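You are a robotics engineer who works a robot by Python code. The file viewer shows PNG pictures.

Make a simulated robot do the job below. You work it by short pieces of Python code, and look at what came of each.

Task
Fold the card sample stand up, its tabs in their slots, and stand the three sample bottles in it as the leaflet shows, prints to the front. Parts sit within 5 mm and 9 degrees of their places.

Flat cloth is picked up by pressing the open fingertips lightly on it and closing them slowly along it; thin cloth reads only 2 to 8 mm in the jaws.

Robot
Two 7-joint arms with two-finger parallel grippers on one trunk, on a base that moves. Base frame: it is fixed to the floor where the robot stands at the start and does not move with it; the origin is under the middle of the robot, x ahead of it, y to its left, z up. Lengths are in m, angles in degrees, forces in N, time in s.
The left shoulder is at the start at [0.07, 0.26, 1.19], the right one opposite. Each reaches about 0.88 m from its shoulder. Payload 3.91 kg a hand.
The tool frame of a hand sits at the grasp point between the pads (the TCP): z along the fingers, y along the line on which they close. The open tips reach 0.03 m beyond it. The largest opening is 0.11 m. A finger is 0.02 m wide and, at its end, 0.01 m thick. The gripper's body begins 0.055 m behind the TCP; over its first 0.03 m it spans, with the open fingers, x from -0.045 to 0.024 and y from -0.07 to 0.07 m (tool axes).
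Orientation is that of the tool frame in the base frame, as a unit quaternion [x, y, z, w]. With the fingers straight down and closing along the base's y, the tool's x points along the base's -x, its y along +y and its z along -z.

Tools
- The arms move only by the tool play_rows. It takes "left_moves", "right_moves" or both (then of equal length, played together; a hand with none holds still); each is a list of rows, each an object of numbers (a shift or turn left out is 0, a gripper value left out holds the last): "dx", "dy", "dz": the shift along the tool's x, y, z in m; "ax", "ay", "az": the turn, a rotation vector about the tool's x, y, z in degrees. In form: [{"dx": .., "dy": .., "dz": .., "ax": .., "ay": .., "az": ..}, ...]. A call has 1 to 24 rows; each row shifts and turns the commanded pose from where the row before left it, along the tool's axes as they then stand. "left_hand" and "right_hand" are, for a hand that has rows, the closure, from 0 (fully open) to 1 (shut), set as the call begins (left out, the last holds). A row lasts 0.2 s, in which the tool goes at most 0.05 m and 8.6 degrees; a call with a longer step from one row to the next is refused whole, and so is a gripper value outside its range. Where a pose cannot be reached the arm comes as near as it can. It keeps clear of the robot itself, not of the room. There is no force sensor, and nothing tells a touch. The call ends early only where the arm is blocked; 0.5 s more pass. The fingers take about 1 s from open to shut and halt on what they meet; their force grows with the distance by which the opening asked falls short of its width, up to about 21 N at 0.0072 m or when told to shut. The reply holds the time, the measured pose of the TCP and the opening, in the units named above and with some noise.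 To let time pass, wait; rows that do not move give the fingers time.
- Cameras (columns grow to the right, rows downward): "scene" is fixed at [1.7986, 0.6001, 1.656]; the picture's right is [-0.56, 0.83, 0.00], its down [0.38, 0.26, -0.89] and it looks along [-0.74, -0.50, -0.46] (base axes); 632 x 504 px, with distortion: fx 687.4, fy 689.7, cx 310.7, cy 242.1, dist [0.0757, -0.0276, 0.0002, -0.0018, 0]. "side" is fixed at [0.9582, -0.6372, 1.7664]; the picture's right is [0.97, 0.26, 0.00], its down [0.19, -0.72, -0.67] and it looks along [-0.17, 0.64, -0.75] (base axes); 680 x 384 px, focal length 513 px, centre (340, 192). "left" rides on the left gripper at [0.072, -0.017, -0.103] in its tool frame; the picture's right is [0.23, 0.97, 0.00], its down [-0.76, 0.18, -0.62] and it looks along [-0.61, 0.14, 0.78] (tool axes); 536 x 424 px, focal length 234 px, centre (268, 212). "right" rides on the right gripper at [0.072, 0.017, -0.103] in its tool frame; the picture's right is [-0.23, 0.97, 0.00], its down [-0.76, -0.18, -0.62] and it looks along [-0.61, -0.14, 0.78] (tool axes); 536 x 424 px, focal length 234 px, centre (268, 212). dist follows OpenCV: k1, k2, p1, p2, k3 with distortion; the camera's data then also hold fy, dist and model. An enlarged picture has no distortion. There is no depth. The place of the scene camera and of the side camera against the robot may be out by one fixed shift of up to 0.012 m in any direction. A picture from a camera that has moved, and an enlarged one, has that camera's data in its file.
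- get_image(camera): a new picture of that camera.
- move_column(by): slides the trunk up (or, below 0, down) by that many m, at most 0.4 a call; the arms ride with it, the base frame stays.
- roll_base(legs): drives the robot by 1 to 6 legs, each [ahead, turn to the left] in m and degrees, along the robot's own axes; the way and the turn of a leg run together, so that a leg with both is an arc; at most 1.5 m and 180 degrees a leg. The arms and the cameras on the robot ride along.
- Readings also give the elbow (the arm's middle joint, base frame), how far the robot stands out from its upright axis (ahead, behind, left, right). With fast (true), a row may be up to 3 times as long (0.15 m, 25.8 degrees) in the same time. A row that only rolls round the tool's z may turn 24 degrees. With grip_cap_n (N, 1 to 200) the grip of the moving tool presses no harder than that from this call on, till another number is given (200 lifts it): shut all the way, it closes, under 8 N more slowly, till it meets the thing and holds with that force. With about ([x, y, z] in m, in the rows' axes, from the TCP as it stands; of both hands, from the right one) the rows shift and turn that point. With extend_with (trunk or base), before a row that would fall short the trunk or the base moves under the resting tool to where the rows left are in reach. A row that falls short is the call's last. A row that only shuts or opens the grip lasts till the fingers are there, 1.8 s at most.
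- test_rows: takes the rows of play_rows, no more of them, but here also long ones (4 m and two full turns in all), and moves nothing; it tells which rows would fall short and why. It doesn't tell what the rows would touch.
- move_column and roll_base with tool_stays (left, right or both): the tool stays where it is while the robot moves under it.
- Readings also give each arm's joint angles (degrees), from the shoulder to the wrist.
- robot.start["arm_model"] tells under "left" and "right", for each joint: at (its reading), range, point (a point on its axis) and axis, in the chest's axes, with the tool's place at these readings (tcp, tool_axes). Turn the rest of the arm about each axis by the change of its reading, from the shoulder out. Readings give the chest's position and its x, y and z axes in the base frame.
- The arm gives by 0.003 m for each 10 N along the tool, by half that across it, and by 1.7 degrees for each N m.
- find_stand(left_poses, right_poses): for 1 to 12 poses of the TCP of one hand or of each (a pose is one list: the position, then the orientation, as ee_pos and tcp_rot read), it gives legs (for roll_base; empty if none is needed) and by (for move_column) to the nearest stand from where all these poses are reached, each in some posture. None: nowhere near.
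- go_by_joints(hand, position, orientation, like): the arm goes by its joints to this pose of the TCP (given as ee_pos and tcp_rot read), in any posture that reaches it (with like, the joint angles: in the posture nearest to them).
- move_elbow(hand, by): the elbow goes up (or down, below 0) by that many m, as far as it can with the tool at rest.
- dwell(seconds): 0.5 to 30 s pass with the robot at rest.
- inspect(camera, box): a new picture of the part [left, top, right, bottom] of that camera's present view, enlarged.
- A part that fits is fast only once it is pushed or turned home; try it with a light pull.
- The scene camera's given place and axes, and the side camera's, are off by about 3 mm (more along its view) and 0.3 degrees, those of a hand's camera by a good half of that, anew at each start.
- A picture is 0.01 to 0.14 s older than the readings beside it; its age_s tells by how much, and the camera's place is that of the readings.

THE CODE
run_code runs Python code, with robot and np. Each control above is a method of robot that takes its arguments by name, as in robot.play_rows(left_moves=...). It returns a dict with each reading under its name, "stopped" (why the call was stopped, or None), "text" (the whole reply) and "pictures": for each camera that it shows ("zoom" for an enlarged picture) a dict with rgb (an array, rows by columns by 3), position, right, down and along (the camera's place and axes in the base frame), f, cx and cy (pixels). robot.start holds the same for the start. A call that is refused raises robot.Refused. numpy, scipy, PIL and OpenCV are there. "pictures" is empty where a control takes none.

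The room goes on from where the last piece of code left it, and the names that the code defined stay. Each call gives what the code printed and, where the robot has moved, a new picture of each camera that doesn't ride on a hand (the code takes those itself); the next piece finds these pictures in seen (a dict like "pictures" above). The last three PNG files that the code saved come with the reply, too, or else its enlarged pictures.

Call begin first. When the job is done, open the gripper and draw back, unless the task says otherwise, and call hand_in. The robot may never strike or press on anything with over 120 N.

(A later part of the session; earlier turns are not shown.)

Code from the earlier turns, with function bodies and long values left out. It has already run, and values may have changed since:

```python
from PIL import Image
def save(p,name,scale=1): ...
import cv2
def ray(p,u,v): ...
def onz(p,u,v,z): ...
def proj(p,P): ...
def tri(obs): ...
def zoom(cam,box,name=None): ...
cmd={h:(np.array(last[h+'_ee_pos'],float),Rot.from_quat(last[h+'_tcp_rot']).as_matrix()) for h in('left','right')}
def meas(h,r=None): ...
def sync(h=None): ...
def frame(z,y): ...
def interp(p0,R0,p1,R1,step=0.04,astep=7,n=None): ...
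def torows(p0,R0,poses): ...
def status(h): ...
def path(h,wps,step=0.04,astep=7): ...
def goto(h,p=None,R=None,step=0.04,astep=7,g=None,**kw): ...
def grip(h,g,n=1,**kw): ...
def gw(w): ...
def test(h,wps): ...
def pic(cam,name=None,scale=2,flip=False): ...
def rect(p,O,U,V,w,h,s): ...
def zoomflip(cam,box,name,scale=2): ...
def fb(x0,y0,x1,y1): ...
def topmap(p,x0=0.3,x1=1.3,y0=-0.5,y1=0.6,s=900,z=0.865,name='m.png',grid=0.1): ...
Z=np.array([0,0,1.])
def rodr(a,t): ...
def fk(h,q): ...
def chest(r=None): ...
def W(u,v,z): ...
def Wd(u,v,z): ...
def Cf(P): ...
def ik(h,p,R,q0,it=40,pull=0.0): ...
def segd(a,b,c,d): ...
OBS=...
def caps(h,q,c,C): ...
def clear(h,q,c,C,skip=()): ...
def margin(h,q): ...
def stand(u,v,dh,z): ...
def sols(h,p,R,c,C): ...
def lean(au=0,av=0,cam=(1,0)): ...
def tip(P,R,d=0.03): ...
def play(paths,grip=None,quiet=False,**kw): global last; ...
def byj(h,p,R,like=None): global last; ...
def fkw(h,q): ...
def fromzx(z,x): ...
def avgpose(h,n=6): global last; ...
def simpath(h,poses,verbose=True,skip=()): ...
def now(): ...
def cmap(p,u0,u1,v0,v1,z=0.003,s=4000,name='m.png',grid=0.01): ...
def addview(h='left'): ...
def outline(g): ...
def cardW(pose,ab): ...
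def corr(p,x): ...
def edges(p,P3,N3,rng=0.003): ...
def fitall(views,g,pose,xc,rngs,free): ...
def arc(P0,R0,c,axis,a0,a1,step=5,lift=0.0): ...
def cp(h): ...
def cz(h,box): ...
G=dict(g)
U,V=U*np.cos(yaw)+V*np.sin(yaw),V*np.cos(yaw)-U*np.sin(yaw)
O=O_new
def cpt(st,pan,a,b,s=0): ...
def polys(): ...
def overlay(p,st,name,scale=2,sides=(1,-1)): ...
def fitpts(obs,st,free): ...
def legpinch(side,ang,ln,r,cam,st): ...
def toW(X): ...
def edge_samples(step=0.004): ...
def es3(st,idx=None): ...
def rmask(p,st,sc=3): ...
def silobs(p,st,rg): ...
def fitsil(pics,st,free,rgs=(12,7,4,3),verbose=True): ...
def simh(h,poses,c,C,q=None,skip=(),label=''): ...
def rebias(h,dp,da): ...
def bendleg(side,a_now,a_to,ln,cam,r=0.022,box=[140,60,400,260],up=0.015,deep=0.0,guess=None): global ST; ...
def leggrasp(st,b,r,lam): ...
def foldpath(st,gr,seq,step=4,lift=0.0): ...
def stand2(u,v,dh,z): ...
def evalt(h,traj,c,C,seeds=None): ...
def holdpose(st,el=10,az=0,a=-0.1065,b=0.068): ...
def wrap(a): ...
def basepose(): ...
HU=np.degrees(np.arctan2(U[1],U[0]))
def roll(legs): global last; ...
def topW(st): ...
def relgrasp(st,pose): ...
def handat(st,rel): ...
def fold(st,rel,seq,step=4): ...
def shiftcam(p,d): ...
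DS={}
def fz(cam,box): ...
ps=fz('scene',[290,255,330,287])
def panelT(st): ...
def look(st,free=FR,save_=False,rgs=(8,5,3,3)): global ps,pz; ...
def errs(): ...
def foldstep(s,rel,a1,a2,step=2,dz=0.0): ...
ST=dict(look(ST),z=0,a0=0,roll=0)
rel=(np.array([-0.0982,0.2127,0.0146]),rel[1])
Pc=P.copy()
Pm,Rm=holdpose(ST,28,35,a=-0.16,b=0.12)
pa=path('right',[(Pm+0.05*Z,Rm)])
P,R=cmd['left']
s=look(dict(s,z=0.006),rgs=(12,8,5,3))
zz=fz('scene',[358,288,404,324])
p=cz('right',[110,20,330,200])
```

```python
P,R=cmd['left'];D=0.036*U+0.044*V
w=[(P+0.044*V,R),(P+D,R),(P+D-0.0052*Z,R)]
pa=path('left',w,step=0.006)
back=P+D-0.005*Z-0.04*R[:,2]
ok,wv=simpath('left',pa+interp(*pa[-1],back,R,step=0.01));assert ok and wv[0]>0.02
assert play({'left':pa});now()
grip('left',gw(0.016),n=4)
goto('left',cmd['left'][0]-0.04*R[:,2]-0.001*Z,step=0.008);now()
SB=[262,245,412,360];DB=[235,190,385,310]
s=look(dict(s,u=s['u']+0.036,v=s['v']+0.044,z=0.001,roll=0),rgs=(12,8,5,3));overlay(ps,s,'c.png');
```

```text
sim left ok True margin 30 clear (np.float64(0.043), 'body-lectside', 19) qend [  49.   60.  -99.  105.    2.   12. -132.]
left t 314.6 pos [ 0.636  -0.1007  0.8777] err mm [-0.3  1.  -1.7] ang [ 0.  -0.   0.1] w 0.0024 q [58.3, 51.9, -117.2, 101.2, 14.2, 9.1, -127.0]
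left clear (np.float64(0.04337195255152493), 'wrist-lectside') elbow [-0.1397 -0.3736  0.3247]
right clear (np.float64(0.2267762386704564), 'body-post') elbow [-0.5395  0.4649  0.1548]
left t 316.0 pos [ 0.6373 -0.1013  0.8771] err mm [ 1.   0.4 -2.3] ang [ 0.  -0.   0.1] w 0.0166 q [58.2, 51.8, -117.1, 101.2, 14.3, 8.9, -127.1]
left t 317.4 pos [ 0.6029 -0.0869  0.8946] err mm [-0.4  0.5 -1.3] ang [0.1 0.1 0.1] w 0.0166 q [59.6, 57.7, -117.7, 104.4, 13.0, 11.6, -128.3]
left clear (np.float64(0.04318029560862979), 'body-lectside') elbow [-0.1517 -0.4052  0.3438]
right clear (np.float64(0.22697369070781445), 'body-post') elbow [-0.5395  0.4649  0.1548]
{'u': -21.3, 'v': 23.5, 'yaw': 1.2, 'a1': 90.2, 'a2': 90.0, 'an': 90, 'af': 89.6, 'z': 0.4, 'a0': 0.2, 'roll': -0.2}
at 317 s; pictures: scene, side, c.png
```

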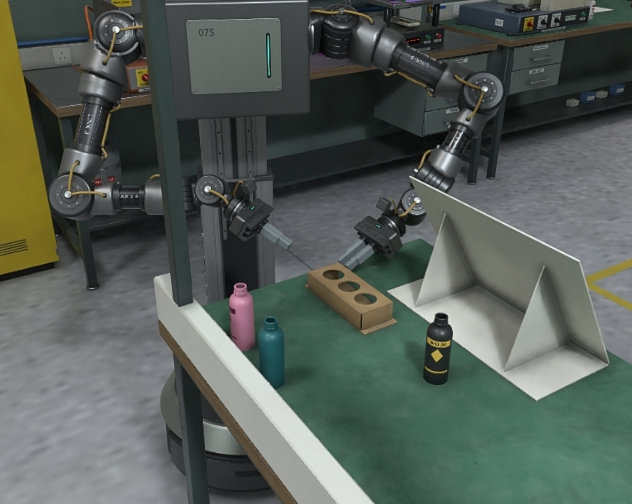

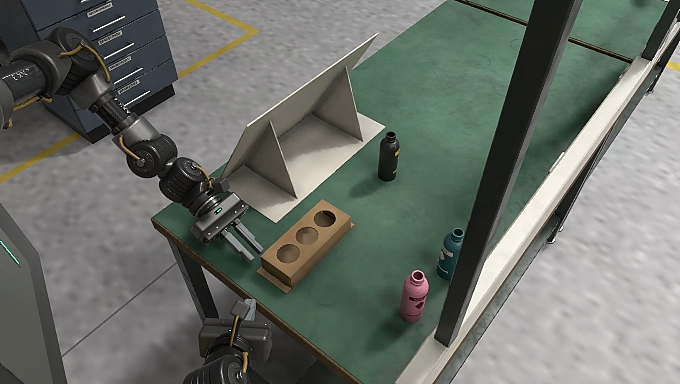

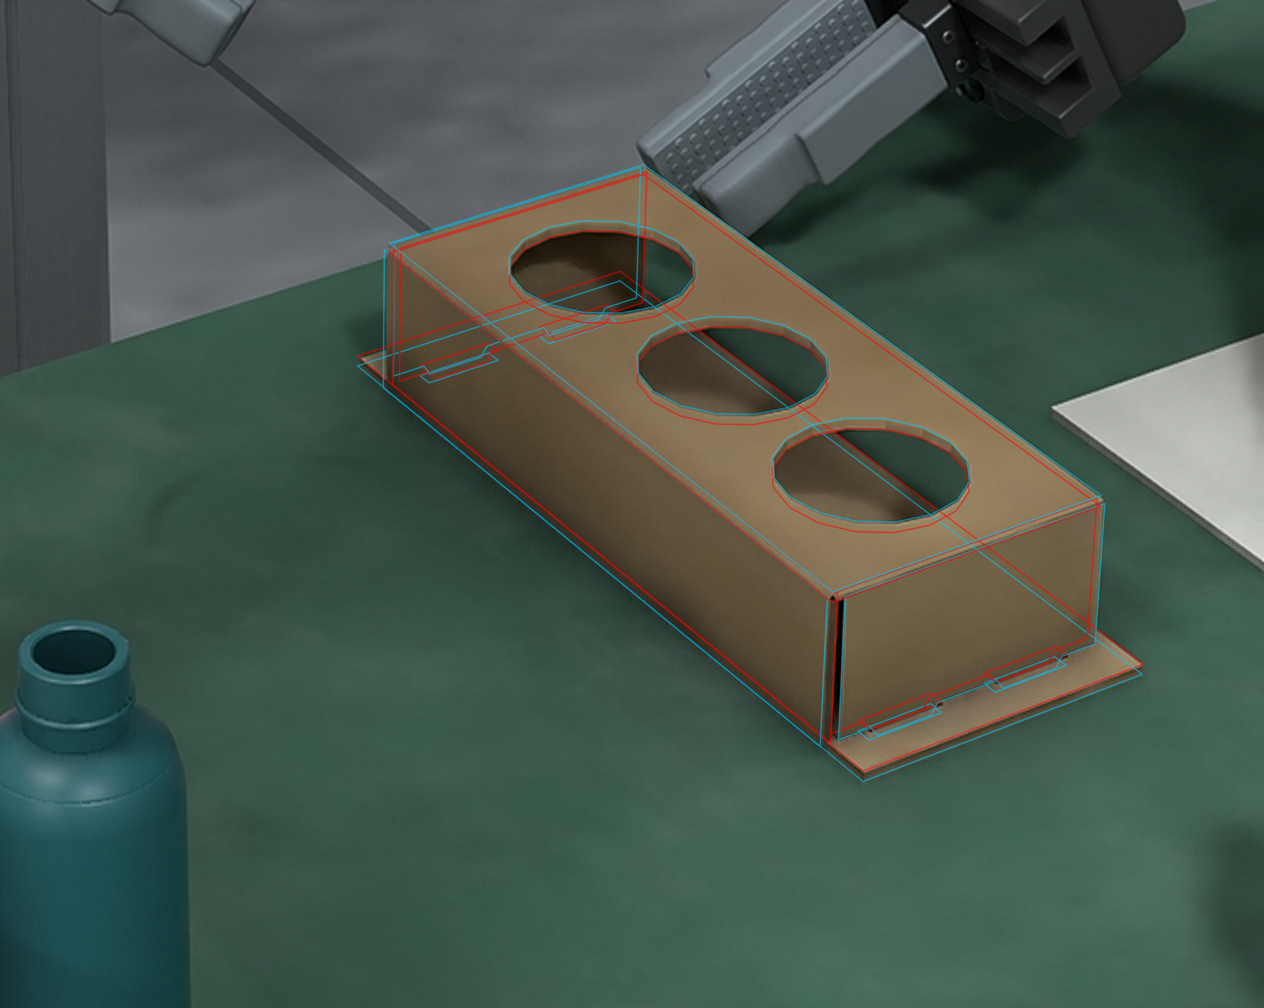

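```python
ST=dict(s,a0=0,roll=0,z=0,a1=90,a2=90)
B={'pink':np.array([0.9603,-0.1257]),'teal':np.array([1.0176,-0.0116]),'black':np.array([0.8423,0.2266])}
def bzoom(cam,P,m=1.0):
    p0=shiftcam(seen[cam],DS[cam]) if cam in DS else cp(cam)
    a=proj(p0,np.r_[P,O[2]-0.005]);b=proj(p0,np.r_[P,O[2]+0.135]);c_=(a+b)/2;hh=max(np.linalg.norm(a-b)*0.62*m,30)
    h,w=p0['rgb'].shape[:2];box=[max(0,c_[0]-hh*0.7),max(0,c_[1]-hh),min(w,c_[0]+hh*0.7),min(h,c_[1]+hh)]
    return fz(cam,box) if cam in DS else cz(cam,box)
ZB={}
for k in B:
    ZB[k]=[bzoom('scene',B[k]),bzoom('side',B[k])]
def tile(ps_,hgt=500,crop=0.5):
    o=[]
    for p in ps_:
        im=p['rgb'];h,w=im.shape[:2];im=im[:,int(w*(1-crop)/2):int(w*(1+crop)/2)];o.append(cv2.resize(im,None,fx=hgt/h,fy=hgt/h,interpolation=cv2.INTER_CUBIC))
    return np.hstack(o)
Image.fromarray(tile([ZB[k][0] for k in B],504,0.6)).save('a.png')
Image.fromarray(tile([ZB[k][1] for k in B],768,0.3)).save('b.png')
```

```text
at 317 s; pictures: a.png, b.png
```

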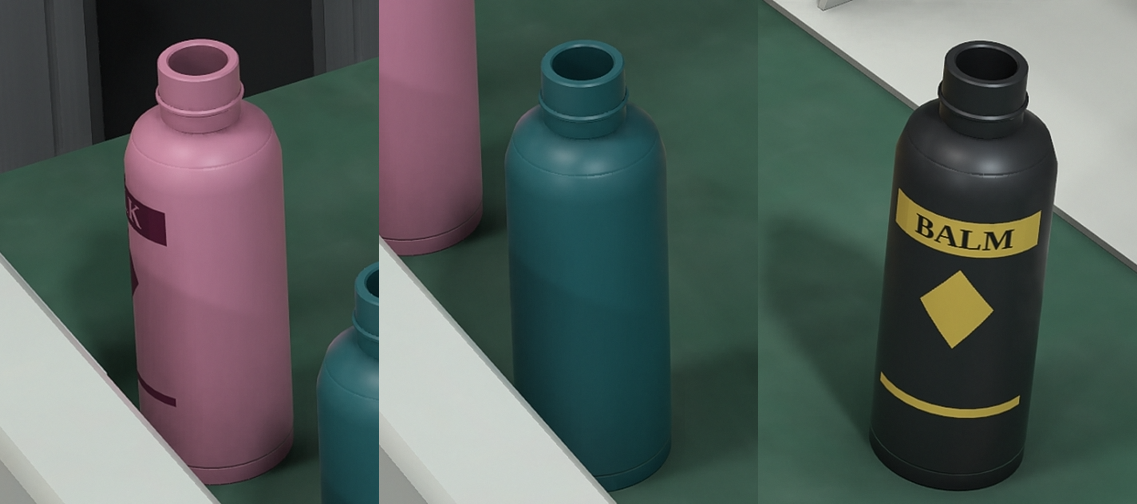

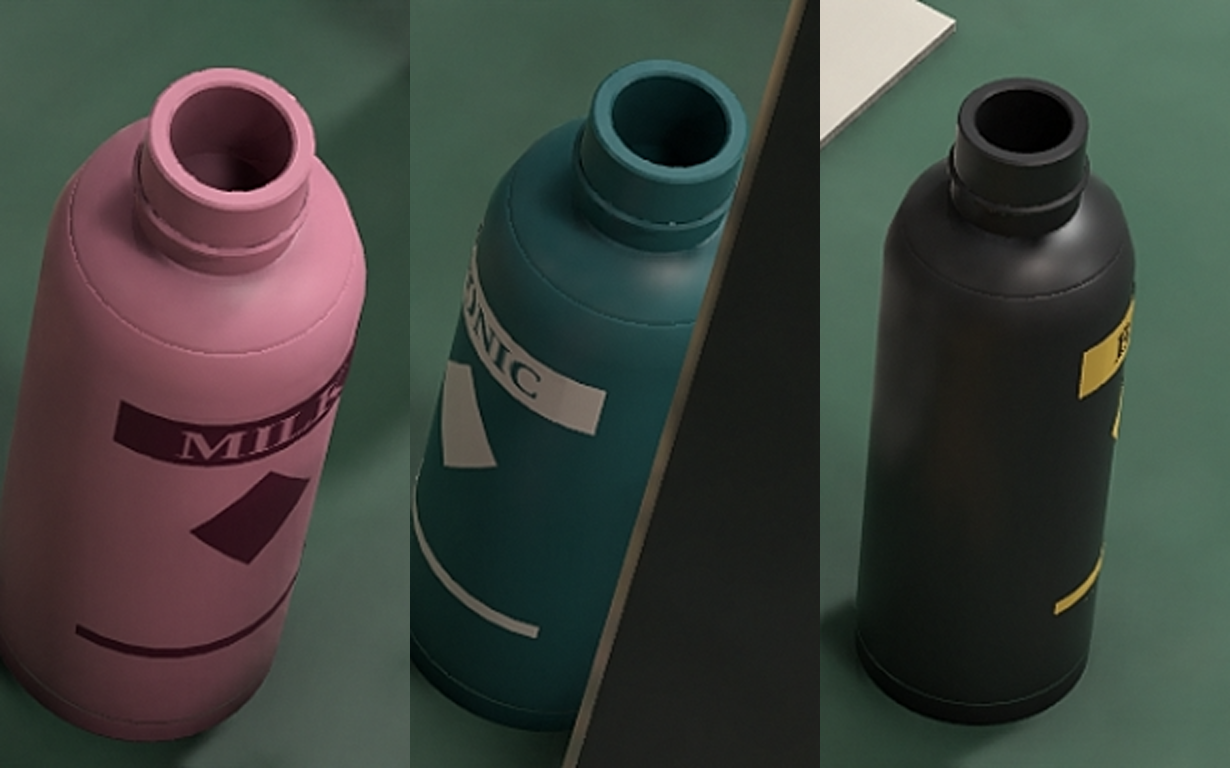

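```python
off=int(680*(1-0.3)/2)
mo={'pink':((324,60),(off+115.5,69)),'teal':((329,61),(off+130,60.5)),'black':((354,61),(off+101.5,60.5))}
BT={}
for k in B:
    P,e=tri([(ZB[k][0],*mo[k][0]),(ZB[k][1],*mo[k][1])]);BT[k]=P;print(k,Cf(P),e)
RB=0.0212
def unwrap(p,c,z0=0.0,r=RB,a0=-180,a1=180,sa=3,sz=2500,axis=None):
    """azimuth measured from +u toward +v"""
    az=np.radians(np.arange(a0,a1,1/sa));zz=np.arange(0.11,0,-1/sz)
    A,H_=np.meshgrid(az,zz);n=np.cos(A)[...,None]*U+np.sin(A)[...,None]*V
    P=np.r_[c[:2],O[2]+z0]+r*n+H_[...,None]*Z
    uv=proj(p,P).astype(np.float32);im=cv2.remap(p['rgb'],uv[...,0],uv[...,1],cv2.INTER_CUBIC)
    d=p['position']-P;vis=np.sum(d*n,-1)/np.linalg.norm(d,axis=-1)>0.03;im=im*vis[...,None].astype(np.uint8)
    im=np.ascontiguousarray(im[:,::-1])
    for a in range(int(np.ceil(a0/10)*10),int(a1),10):
        x=int(im.shape[1]-1-(a-a0)*sa);cv2.line(im,(x,0),(x,8 if a%30 else 16),(255,255,255),1)
        if a%30==0: cv2.putText(im,str(a),(x-10,28),0,0.4,(255,255,255))
    return im
def drawb(p,c,z0=0.0,scale=1):
    im=cv2.resize(p['rgb'],None,fx=scale,fy=scale,interpolation=cv2.INTER_CUBIC);t=np.linspace(0,2*np.pi,48)
    for r,h in((RB,0.004),(RB,0.1),(0.0105,HB)):
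        X=np.r_[c[:2],O[2]+z0+h]+r*(np.cos(t)[:,None]*U+np.sin(t)[:,None]*V)
        cv2.polylines(im,[np.round(proj(p,X)*scale*16).astype(np.int32)],True,(255,255,0),1,cv2.LINE_AA,4)
    return dict(p,rgb=im)
HB=float(np.mean([Cf(P)[2] for P in BT.values()]))
Image.fromarray(np.vstack([np.maximum(unwrap(ZB[k][0],BT[k]),0)//2+unwrap(ZB[k][1],BT[k])//2 for k in B])).save('c.png')
Image.fromarray(tile([drawb(ZB[k][0],BT[k]) for k in B],504,0.6)).save('a.png')
Image.fromarray(tile([drawb(ZB[k][1],BT[k],scale=2) for k in B],768,0.3)).save('b.png')
```

```text
pink [-0.0189  0.3253  0.1315] [0.0002, 0.0002]
teal [0.1091 0.3355 0.1315] [0.0, 0.0]
black [0.2625 0.0811 0.1308] [0.0001, 0.0001]
at 317 s; pictures: c.png, a.png, b.png
```

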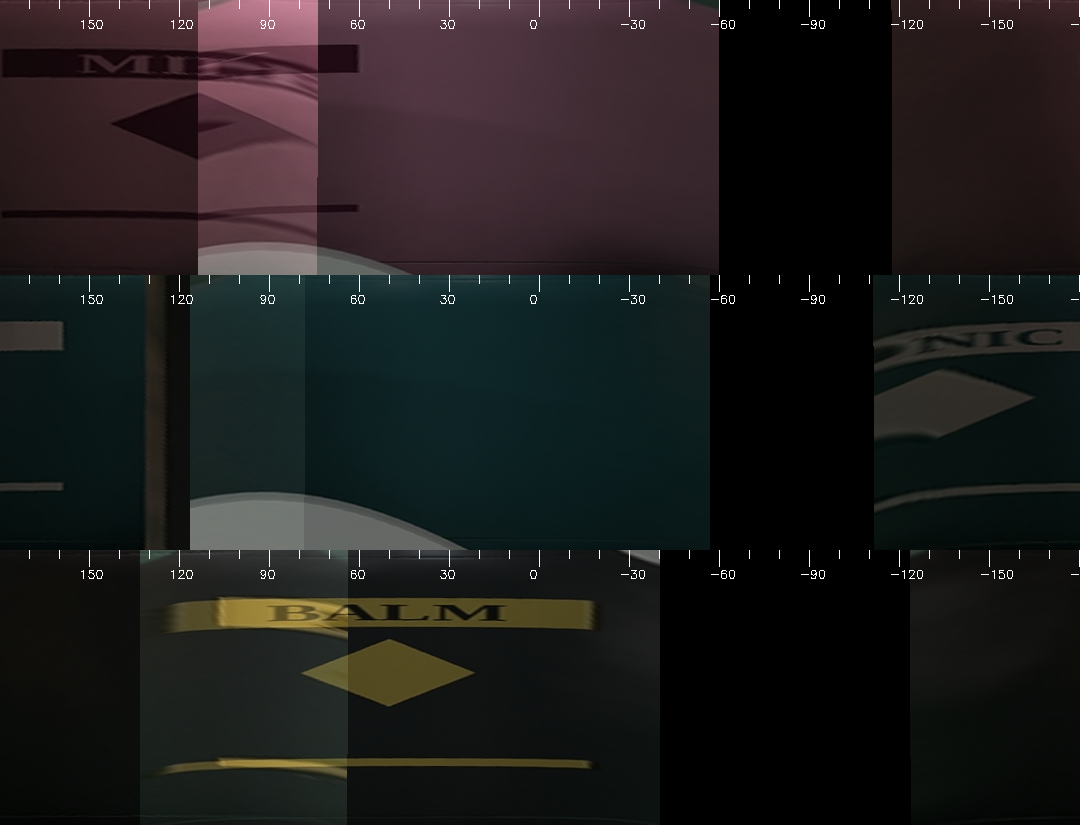

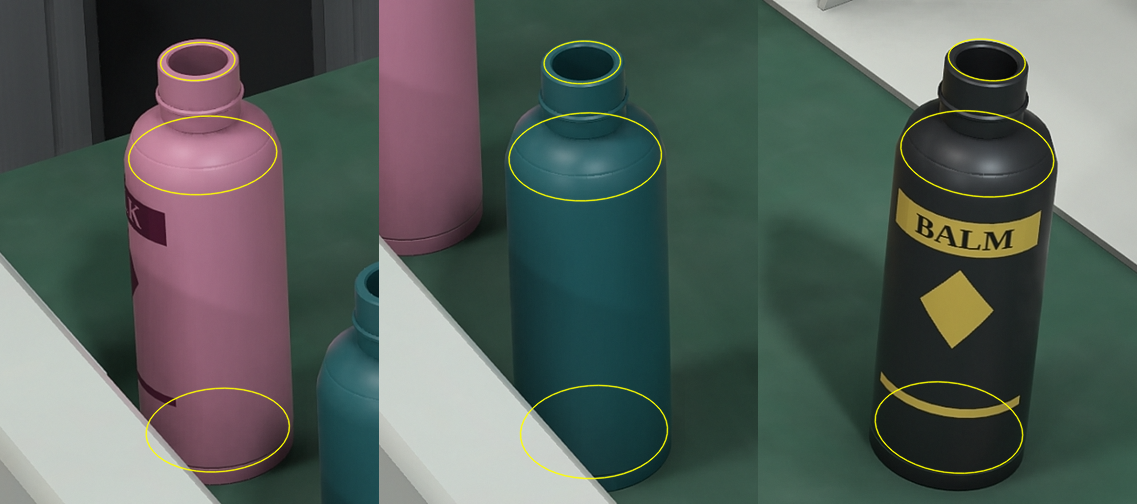

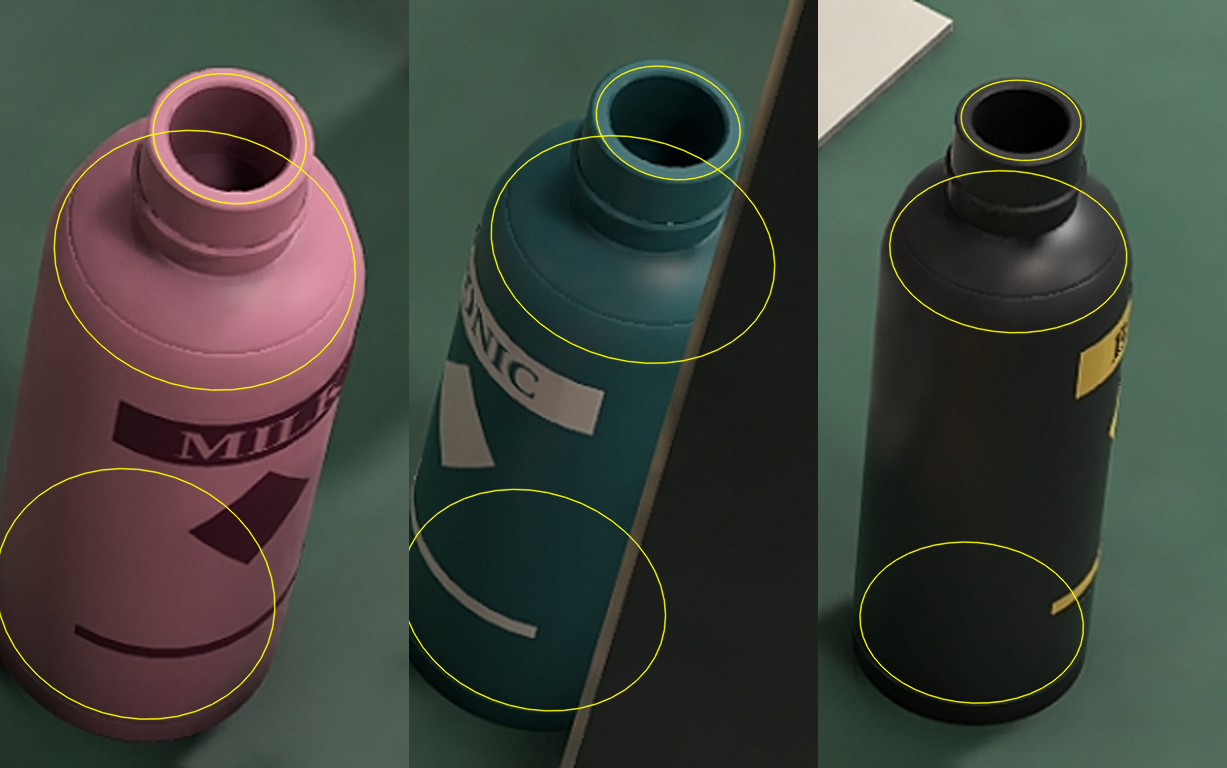

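```python
RB=0.0225
print('rail foot',Cf(onz(shiftcam(robot.start['pictures']['side'],DS['side']),396,382,O[2])))
pr0=fz('side',[380,270,500,384]);save(pr0,'a.png',1)
for k in B: OBS[k]=(np.r_[BT[k][:2],O[2]+0.02],np.r_[BT[k][:2],O[2]+0.115],0.0225)
def Rpsi(psi): return lean(0,0,(np.cos(np.radians(psi)),np.sin(np.radians(psi))))
def hole(k,st=None):
    st=st or ST;P=cpt(st,'top',{'pink':-1,'black':0,'teal':1}[k]*G['pitch'],G['Bh']);return np.r_[P[:2],O[2]]
PSI={'pink':(-56,95.2),'teal':(-75,-22.3),'black':(139.5,1.2)}
def bpath(k,zg=0.095,zc=0.075):
    a,b=PSI[k];Pb=np.r_[BT[k][:2],O[2]+zg];Ph_=hole(k)+(zg+0.003)*Z;n=10
    out=[(Pb+0.07*Z,Rpsi(a)),(Pb,Rpsi(a)),(Pb+zc*Z,Rpsi(a))]
    out+=[(Pb+zc*Z+(Ph_-Pb)*i/n,Rpsi(a+(b-a)*i/n)) for i in range(1,n+1)]+[(Ph_,Rpsi(b))]
    return out
def evalb(k,c,C):
    tr=bpath(k);q,ok=ik('left',C.T@(tr[0][0]-c),C.T@tr[0][1],[90,30,-115,80,-65,10,-PSI[k][0]+10],pull=0.15,it=30)
    if not ok: return None
    mm=999;w=(9,'');q7=[]
    for p,R in tr:
        q,ok=ik('left',C.T@(p-c),C.T@R,q,pull=0.02,it=15)
        if not ok: return 'fail'
        mm=min(mm,margin('left',q));w=min(w,clear('left',q,c,C,skip=(k,)));q7.append(int(q[6]))
    return round(mm),round(float(w[0]),3),w[1],q7[0],q7[-1]
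for v in(0.0,0.03,0.066):
    for dh in(-35,-45,-55):
        for z in(1.33,1.4):
            c,C=stand2(-0.495,v,dh,z);print((v,dh,z),[evalb(k,c,C) for k in B])
```

```text
rail foot [-0.1512  0.3785  0.    ]
(0.0, -35, 1.33) [(11, 0.018, 'fore-post', 72, -52), None, (8, 0.044, 'body-lecttop', -160, 27)]
(0.0, -35, 1.4) [(12, 0.018, 'fore-post', 67, -60), None, (6, 0.044, 'body-lecttop', -160, 18)]
(0.0, -45, 1.33) [(1, 0.022, 'fore-post', 83, -45), (12, 0.044, 'body-pink', 73, 43), (8, 0.044, 'body-lecttop', -158, 33)]
(0.0, -45, 1.4) [(9, 0.022, 'fore-post', 78, -55), (9, 0.044, 'body-pink', 69, 35), (9, 0.044, 'body-lecttop', -159, 23)]
(0.0, -55, 1.33) ['fail', (10, 0.044, 'body-pink', 83, 45), (1, 0.044, 'body-lecttop', -158, 36)]
(0.0, -55, 1.4) [(1, 0.023, 'wrist-post', 86, -52), (16, 0.044, 'body-pink', 79, 37), (9, 0.044, 'body-lecttop', -159, 26)]
(0.03, -35, 1.33) [(7, 0.02, 'fore-post', 77, -52), (8, 0.044, 'body-pink', 67, 38), (9, 0.044, 'body-lecttop', -161, 26)]
(0.03, -35, 1.4) [(14, 0.021, 'fore-post', 72, -61), 'fail', (8, 0.044, 'body-lecttop', -162, 17)]
(0.03, -45, 1.33) ['fail', (13, 0.044, 'body-pink', 78, 42), (6, 0.044, 'body-lecttop', -159, 31)]
(0.03, -45, 1.4) [(5, 0.023, 'wrist-post', 81, -56), (15, 0.044, 'body-pink', 73, 34), (9, 0.044, 'body-lecttop', -160, 21)]
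(0.03, -55, 1.33) ['fail', (8, 0.044, 'body-pink', 86, 43), 'fail']
(0.03, -55, 1.4) ['fail', (16, 0.044, 'body-pink', 82, 34), (6, 0.044, 'body-lecttop', -160, 23)]
(0.066, -35, 1.33) [(2, 0.022, 'fore-post', 81, -53), (13, 0.044, 'body-pink', 71, 36), (9, 0.044, 'body-lecttop', -163, 25)]
(0.066, -35, 1.4) [(9, 0.022, 'fore-post', 76, -63), (10, 0.044, 'body-pink', 66, 28), (8, 0.044, 'body-lecttop', -163, 15)]
(0.066, -45, 1.33) ['fail', (12, 0.044, 'body-pink', 81, 39), (2, 0.044, 'body-lecttop', -162, 29)]
(0.066, -45, 1.4) [(1, 0.023, 'wrist-post', 84, -59), (16, 0.044, 'body-pink', 77, 31), (8, 0.044, 'body-lecttop', -162, 18)]
(0.066, -55, 1.33) ['fail', (6, 0.044, 'body-pink', 88, 38), 'fail']
(0.066, -55, 1.4) ['fail', (13, 0.044, 'body-pink', 84, 30), (3, 0.044, 'body-lecttop', -163, 18)]
at 317 s; pictures: a.png
```

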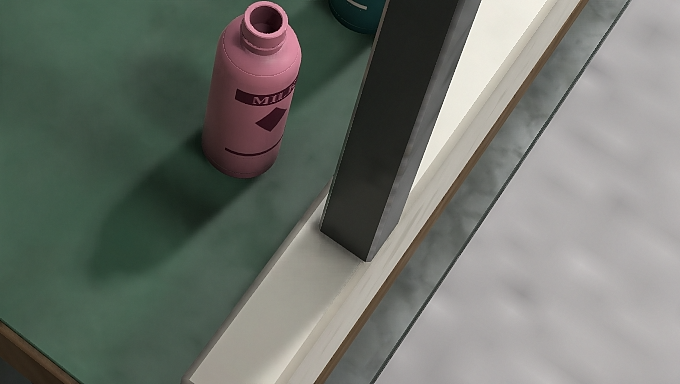

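```python
ps0=fz('scene',[150,265,220,325]);save(ps0,'a.png',1)
sc0=shiftcam(robot.start['pictures']['scene'],DS['scene'])
for zt in(0.085,0.095,0.105):
    print(zt,[np.round(Cf(onz(pr0,*q_,O[2]+zt))[:2],3).tolist() for q_ in((320,230),(366,262),(190,381))])
```

```text
0.085 [[-0.081, 0.402], [-0.082, 0.429], [-0.185, 0.392]]
0.095 [[-0.086, 0.403], [-0.087, 0.43], [-0.189, 0.393]]
0.105 [[-0.091, 0.404], [-0.092, 0.431], [-0.193, 0.395]]
at 317 s; pictures: a.png
```

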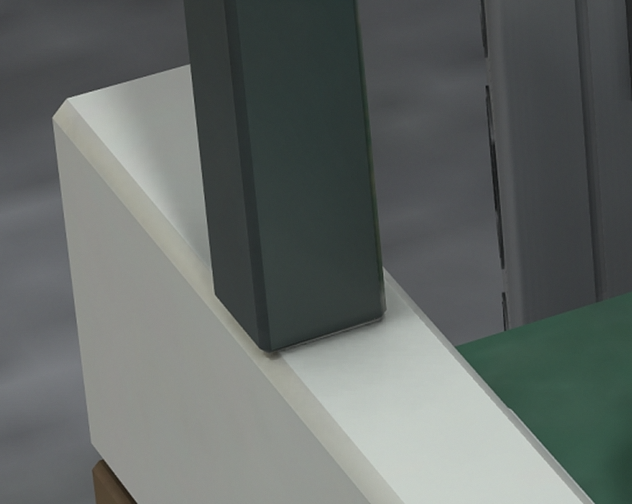

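```python
P,e=tri([(pr0,367,262),(ps0,215,294)]);print(Cf(P),e);zt=P[2]
print([np.round(Cf(onz(ps0,*q_,zt))[:2],3).tolist() for q_ in((270,352),(384,316))],np.round(Cf(onz(pr0,320,230,zt))[:2],3))
OBS['post']=(W(-0.072,0.416,0),W(-0.072,0.416,1.3),0.024)
OBS['rail']=(W(-0.16,0.42,0.07),W(0.6,0.45,0.07),0.035)
OBS['edge']=(W(-0.17,-0.26,-0.03),W(-0.19,0.43,-0.03),0.03)
OBS['leg']=(W(-0.16,0.41,0),W(-0.16,0.41,-0.85),0.035)
OBS['lectfoot']=(W(-0.012,-0.025,0.003),W(-0.005,-0.21,0.003),0.003)
c,C=chest();cb=c*np.array([1,1,0])
PR=cb+C@np.array([0.24,-0.34,0]);PR[2]=0.80;RR=C@fromzx([0.5,0.25,-0.8],[0.3,-0.5,0.5])
P,R=cmd['right']
pb=path('right',[(P-0.12*U+0.12*V,C@fromzx([0.5,0.5,-0.6],[0,0,1])),(PR,RR)]);simpath('right',pb)
P,R=cmd['left']
pa=path('left',[(P+0.03*V+0.07*Z-0.02*U,None),(W(-0.14,0.08,0.2),lean(0,-10,(0,1))),(W(-0.13,0.10,0.24),Rpsi(30))]);simpath('left',pa)
```

```text
[-0.0897  0.4311  0.1015] [0.0002, 0.0002]
[[-0.061, 0.431], [-0.06, 0.404]] [-0.089  0.404]
sim right ok True margin 6 clear (np.float64(0.118), 'body-edge', 0) qend [ -4.  69. -78. 122.  26. -31. -77.]
sim left ok True margin 14 clear (np.float64(0.048), 'body-lectside', 0) qend [ 108.   15. -109.  110.  -70.   11.   -3.]
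at 317 s; pictures: none, as the robot has not moved
```

```python
OBS['post']=(W(-0.075,0.4175,0),W(-0.075,0.4175,1.3),0.022)
assert play({'right':pb});assert play({'left':pa},grip={'left':gw(0.075)});now()
last=robot.move_column(by=0.06);sync();print(last['chest position'])
def simbase(legs):
    c,C=chest();b,hd=basepose();w={'left':(9,''),'right':(9,'')};c=c.copy()
    for d,a in legs:
        for i in range(20):
            C=rodr(Z,np.radians(a/20))@C;c=c+C[:,0]*np.array([1,1,0])*d/20
            for h in w: w[h]=min(w[h],clear(h,np.array(last[h+'_joint angles']),c,C))
    print(w,Cf(c));return min(v[0] for v in w.values())
b,hd=basepose();T=W(-0.497,0.02,0);a=np.degrees(np.arctan2(T[1]-b[1],T[0]-b[0]));d=np.hypot(*(T-b)[:2])
legs=[[0,wrap(a-hd)],[d,0],[0,wrap(HU-41-a)]];print(legs);simbase(legs)
```

```text
right t 321.4 pos [ 0.8574 -0.6205  0.799 ] err mm [ 1.1  2.1 -1. ] ang [0.4 0.  0.2] w 0.0 q [-0.7, 69.3, -81.9, 121.3, 27.8, -30.7, -76.4]
left t 325.6 pos [ 0.7036 -0.1407  1.0884] err mm [-1.4  0.7 -1.9] ang [-0.1 -0.1 -0.1] w 0.0752 q [110.8, 14.6, -113.4, 110.9, -66.0, 12.5, -2.2]
left clear (np.float64(0.12658294274333062), 'body-lecttop') elbow [-0.0923 -0.1223  0.5862]
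right clear (np.float64(0.28768205773538535), 'body-edge') elbow [-0.7768  0.599   0.3077]
[0.4461, -0.5519, 1.3784]
[[0, np.float64(21.140024338686857)], [np.float64(0.10960125757837569), 0], [0, np.float64(-39.104849316155196)]]
{'left': (np.float64(0.07572465666342204), 'body-lecttop'), 'right': (np.float64(0.06623128519902438), 'cam-rail')} [-0.4985  0.0193  0.5281]
at 327 s; pictures: scene, side
```

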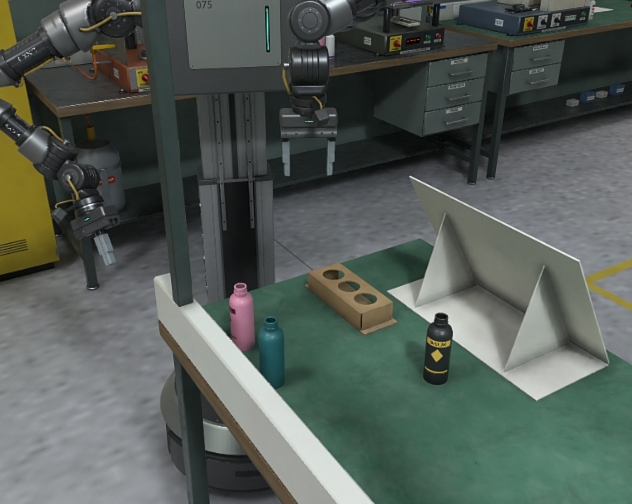

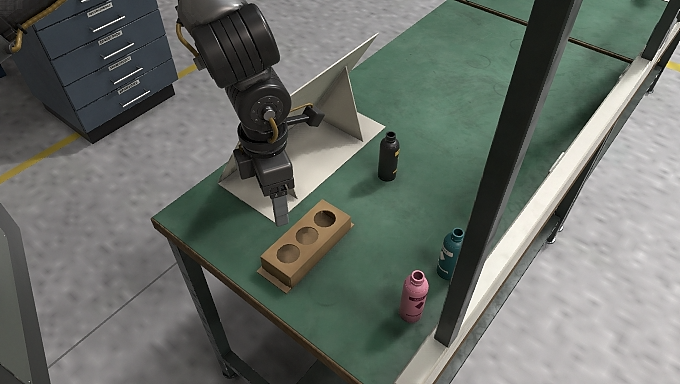

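```python
_caps=caps
def caps(h,q,c,C):
    d=_caps(h,q,c,C);p,R,_,_=fk(h,q);p=c+C@p;R=C@R;w=last[h+'_gripper_width']/2+0.007
    for s_ in(-1,1): d['finger%d'%s_]=(p+R@np.array([0,s_*w,-0.055]),p+R@np.array([0,s_*w,0.02]),0.012)
    return d
simbase(legs)
pa=path('left',[(W(-0.17,0.18,0.32),Rpsi(30))]);ok,wv=simpath('left',pa);assert ok
play({'left':pa})
if simbase(legs)>0.05: roll(legs);now()
```

```text
{'left': (np.float64(-0.004350303658617033), 'finger-1-lecttop'), 'right': (np.float64(0.028514194955189545), 'finger-1-edge')} [-0.4985  0.0193  0.5281]
sim left ok True margin 18 clear (np.float64(0.163), 'cam-post', 2) qend [ 112.    2. -110.  102.  -66.   18.    3.]
left t 328.1 pos [ 0.7637 -0.2083  1.1695] err mm [-0.2  0.4 -0.8] ang [-0.1  0.1 -0.2] w 0.0752 q [111.5, 2.2, -108.9, 102.3, -67.8, 17.3, 2.7]
{'left': (np.float64(0.011016603968071394), 'cam-post'), 'right': (np.float64(0.028468103399859196), 'finger-1-edge')} [-0.4984  0.0188  0.5281]
at 328 s; pictures: scene, side
```

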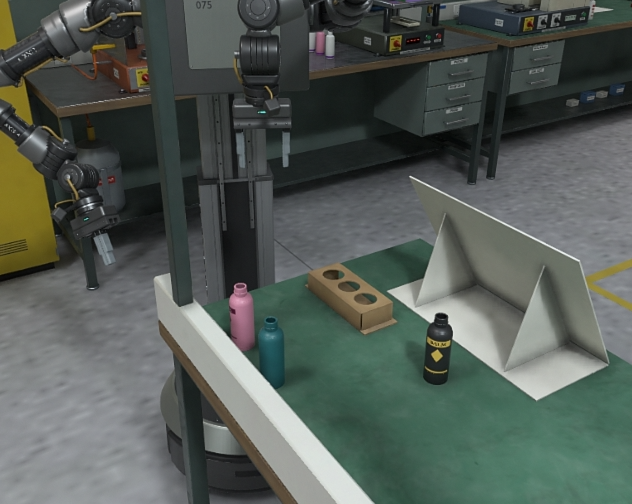

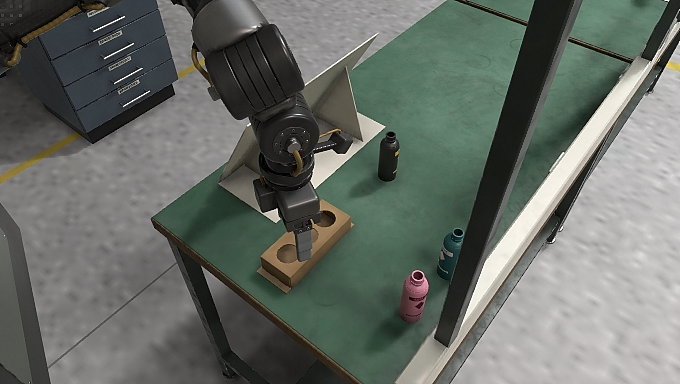

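```python
for (u,v,dh) in [(-0.497,0.02,-41),(-0.50,0.035,-41),(-0.505,0.05,-41),(-0.50,0.035,-35),(-0.51,0.05,-35),(-0.50,0.05,-45)]:
    c,C=stand2(u,v,dh,1.38)
    print(u,v,dh,[evalb(k,c,C) for k in ('pink','teal','black')])
```

```text
-0.497 0.02 -41 [(8, 0.027, 'fore-post', 78, -55), (8, 0.038, 'finger1-rail', 68, 35), (9, 0.044, 'body-lecttop', -160, 23)]
-0.5 0.035 -41 [(6, 0.027, 'fore-post', 79, -56), (13, 0.038, 'finger1-rail', 70, 34), (9, 0.044, 'body-lecttop', -161, 22)]
-0.505 0.05 -41 [(5, 0.028, 'fore-post', 79, -59), (14, 0.038, 'finger1-rail', 71, 32), (8, 0.044, 'body-lecttop', -163, 20)]
-0.5 0.035 -35 [(11, 0.026, 'fore-post', 73, -59), 'fail', (9, 0.044, 'body-lecttop', -162, 19)]
-0.51 0.05 -35 [(11, 0.026, 'fore-post', 73, -63), 'fail', (7, 0.044, 'body-lecttop', -164, 16)]
-0.5 0.05 -45 ['fail', (15, 0.038, 'finger1-rail', 76, 34), (9, 0.044, 'body-lecttop', -162, 22)]
at 328 s; pictures: none, as the robot has not moved
```

```python
ps_=path('left',[(W(-0.21,0.07,0.36),Rpsi(15))])
ok,w=simpath('left',ps_)
print(test('left',[(W(-0.21,0.07,0.36),Rpsi(15))]))
if ok and w[0]>0.03:
    play({'left':ps_})
    legs=[[0,12.8],[0.108,0],[0,-30.9]]
    simbase(legs)
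print(last['left_joint angles'],last['chest position'])
```

```text
sim left ok True margin 15 clear (np.float64(0.197), 'cam-post', 0) qend [ 119.   16. -105.  129.  -67.   17.   31.]
every row is in reach
left t 330.0 pos [ 0.6465 -0.2047  1.2126] err mm [-0.5 -0.7  2.3] ang [-0.3  0.3  0.3] w 0.0752 q [117.3, 16.1, -102.7, 129.2, -69.5, 17.4, 31.5]
{'left': (np.float64(0.10244484885402988), 'finger-1-lecttop'), 'right': (np.float64(0.07888897062733356), 'finger-1-edge')} [-0.5011  0.0345  0.5289]
[117.3, 16.1, -102.7, 129.2, -69.5, 17.4, 31.5] [0.446, -0.5512, 1.3792]
at 330 s; pictures: scene, side
```

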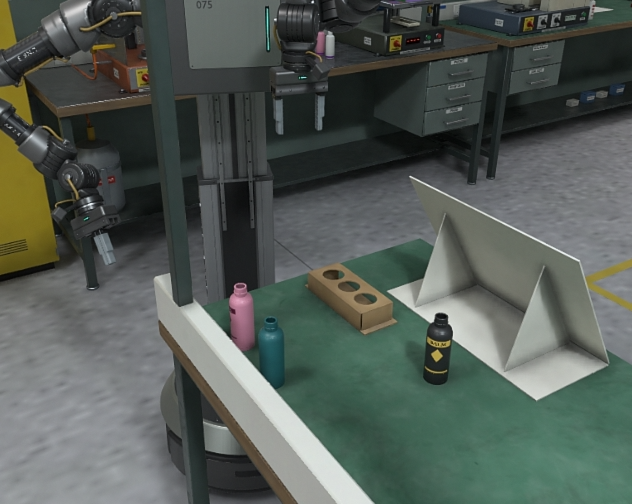

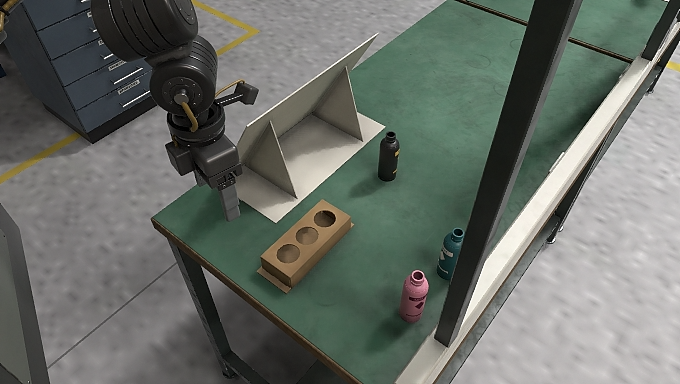

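```python
roll(legs)
print(last['text'])
c,C=chest()
print([evalb(k,c,C) for k in ('pink','teal','black')])
```

```text
base [-0.4977  0.0357] -40.9 stopped None
t: 333.6
left_ee_pos: [0.8012, -0.1899, 1.2108]
left_tcp_rot: [0.954, 0.299, -0.002, 0.0]
left_gripper_width: 0.0752
left_joint angles: [117.3, 16.0, -102.6, 129.3, -69.6, 17.4, 31.3]
left_elbow: [0.7096, 0.0216, 1.5421]
right_ee_pos: [0.8737, -0.6505, 0.8587]
right_tcp_rot: [0.951, -0.064, 0.164, -0.255]
right_gripper_width: 0.0
right_joint angles: [0.0, 69.1, -83.0, 121.4, 28.6, -31.3, -76.4]
right_elbow: [0.8455, -0.9653, 1.2169]
trunk travel left (down, up): [-0.89, 0.05]
robot x, y, heading: [0.5062, -0.4573, 26.8]
stands out: [0.486, 0.284, 0.41, 0.673]
chest position: [0.5037, -0.4592, 1.3803]
chest axes: [[0.8911, 0.4539, -0.0007], [-0.4539, 0.8911, -0.0006], [0.0003, 0.0009, 1.0]]
[(6, 0.027, 'fore-post', 78, -57), (12, 0.038, 'finger1-rail', 69, 34), (9, 0.044, 'body-lecttop', -161, 21)]
at 334 s; pictures: scene, side
```

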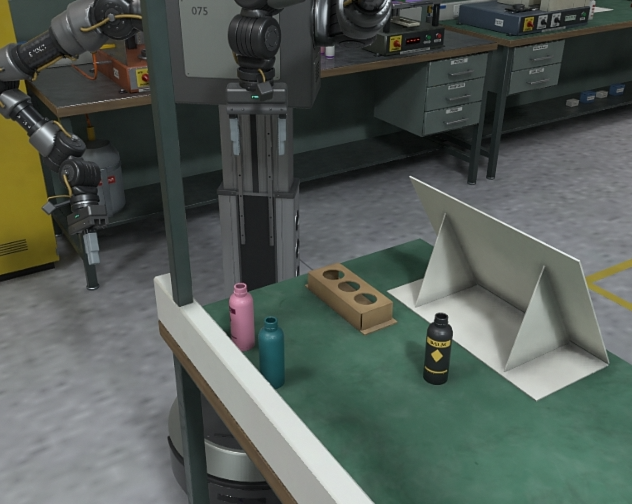

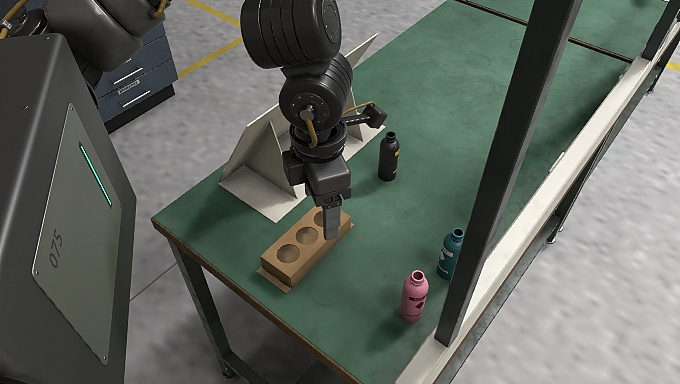

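```python
Pb=np.r_[BT['pink'][:2],O[2]+0.095]
wp=[(W(-0.03,0.26,0.25),Rpsi(-56))]
ps_=path('left',wp);ok,w=simpath('left',ps_);print(test('left',wp))
ok2,w2=simpath('left',path('left',wp+[(Pb+0.1*Z,None),(Pb,None)]),skip=('pink',))
if ok and w[0]>0.03:
    play({'left':ps_})
    p=cp('left');save(p,'a.png') if False else None
```

```text
sim left ok True margin 15 clear (np.float64(0.068), 'body-post', 8) qend [ 103.   17. -115.  103.  -67.    8.   92.]
every row is in reach
sim left ok True margin 15 clear (np.float64(0.027), 'fore-post', 16) qend [  84.    5. -120.   72.  -60.    3.   76.]
left t 336.6 pos [ 0.892  -0.112   1.1014] err mm [ 1.  -2.5  1.1] ang [ 0.3 -0.   0.2] w 0.0752 q [101.4, 17.9, -110.9, 103.4, -70.9, 6.4, 91.4]
at 337 s; pictures: scene, side
```

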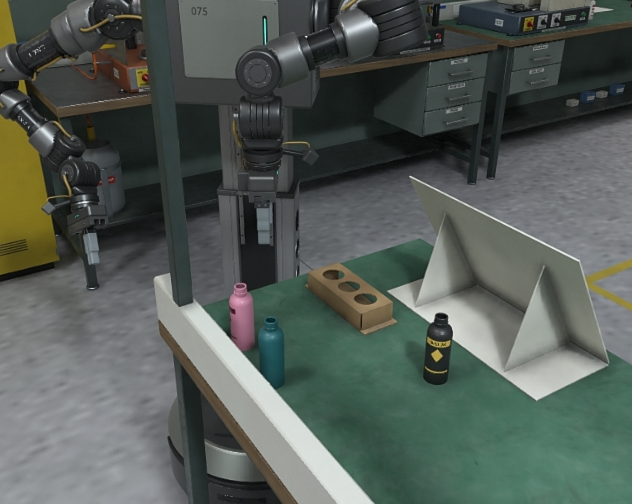

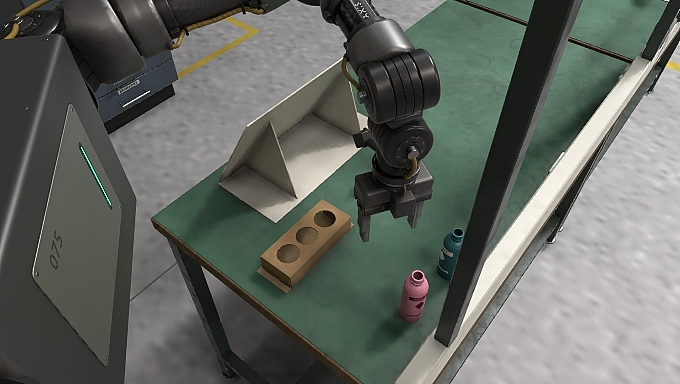

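```python
p=cp('left')
q=p
for k in ('pink','teal'): q=drawb(q,BT[k])
save(q,'a.png',2)
ph=bzoom('left',BT['pink'][:2],1.2);save(drawb(ph,BT['pink']),'b.png')
zs=bzoom('scene',BT['pink'][:2]);zd=bzoom('side',BT['pink'][:2])
Image.fromarray(np.vstack([unwrap(x,BT['pink'],r=0.0225) for x in (zs,zd,ph)])).save('c.png')
```

```text
at 337 s; pictures: a.png, b.png, c.png
```

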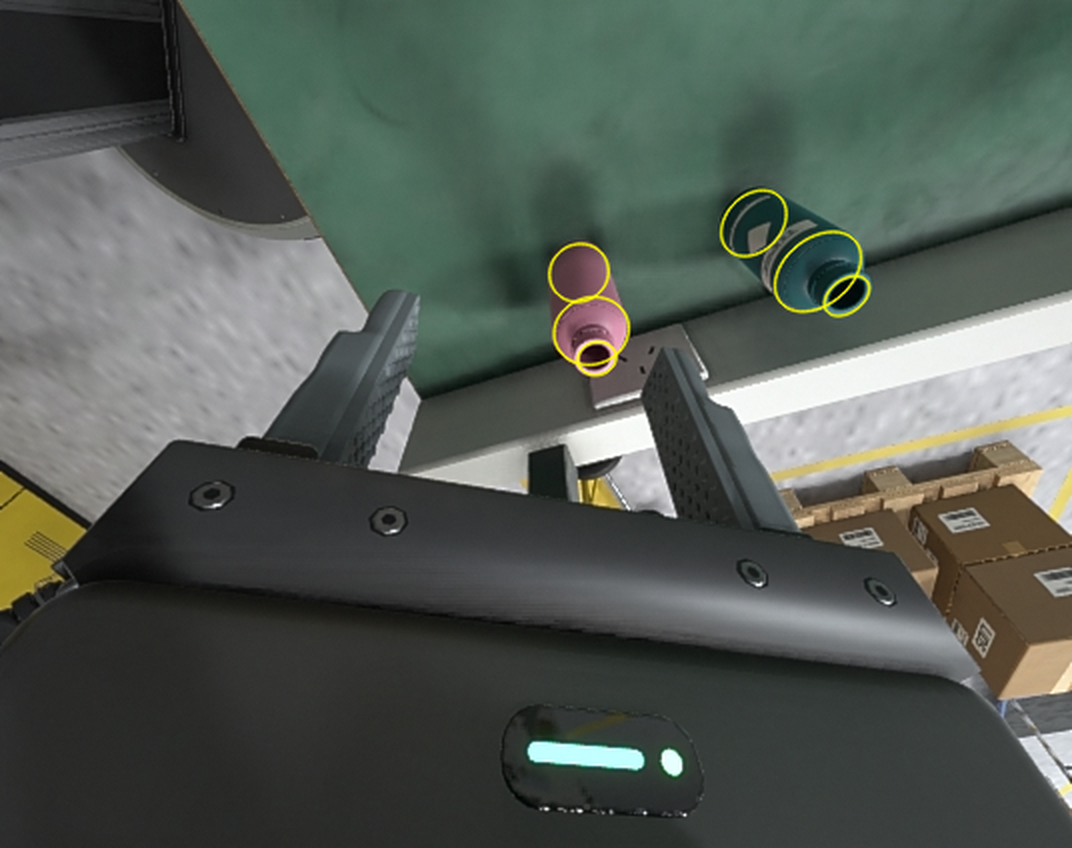

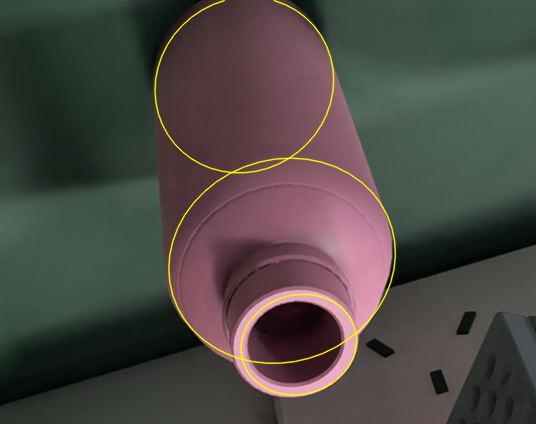

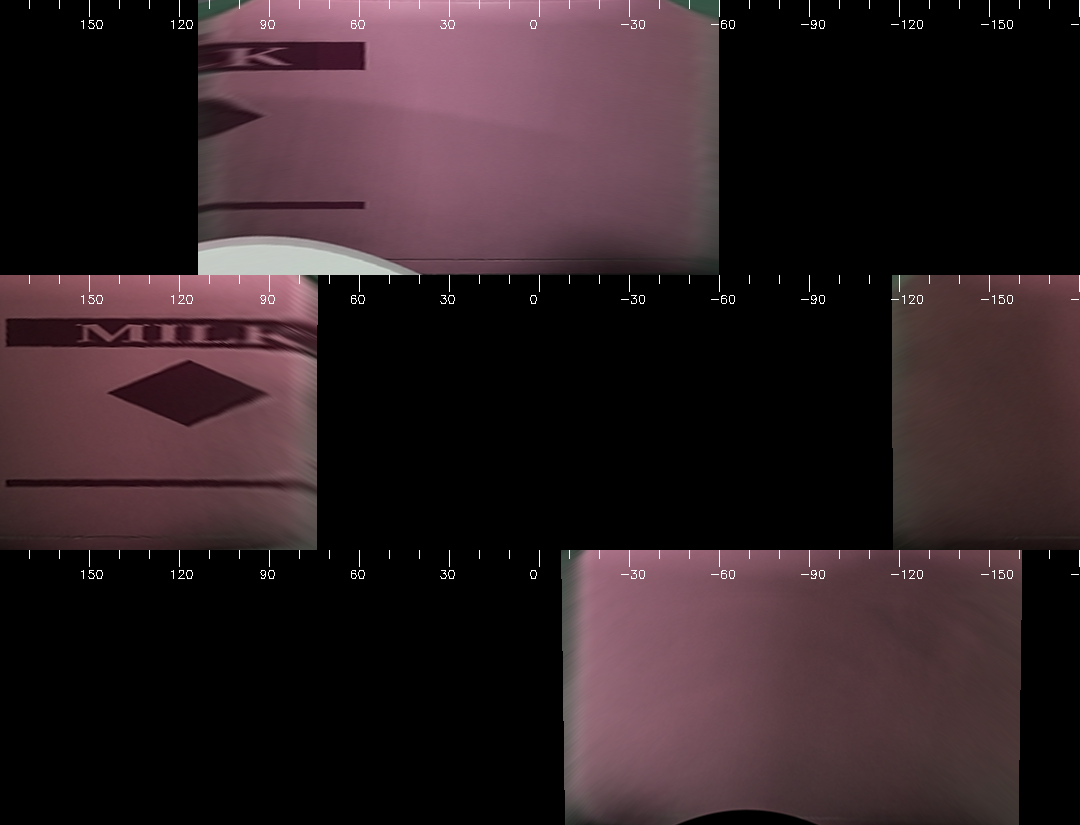

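```python
PSI['pink']=(-56,97.7)
wp=[(Pb+0.09*Z,Rpsi(-56))]
ps_=path('left',wp,step=0.02);ok,w=simpath('left',ps_,skip=('pink',))
play({'left':ps_},grip={'left':gw(0.068)})
print(Cf(meas('left')[0]),Cf(Pb))
ph=cz('left',[130,40,410,262]);save(drawb(ph,BT['pink']),'a.png',1.5)
save(fz('side',[330,20,560,330]),'b.png',1.5)
save(fz('scene',[120,20,340,380]),'c.png',1.5)
```

```text
sim left ok True margin 15 clear (np.float64(0.027), 'fore-post', 4) qend [  94.    8. -115.   82.  -66.    7.   81.]
left t 338.1 pos [ 0.9553 -0.1249  1.0369] err mm [-0.3 -1.   1.6] ang [0.2 0.1 0.2] w 0.0681 q [93.7, 8.1, -114.3, 82.0, -67.1, 6.6, 81.3]
[-0.0199  0.3254  0.1866] [-0.0189  0.3253  0.095 ]
at 338 s; pictures: scene, side, a.png, b.png, c.png
```

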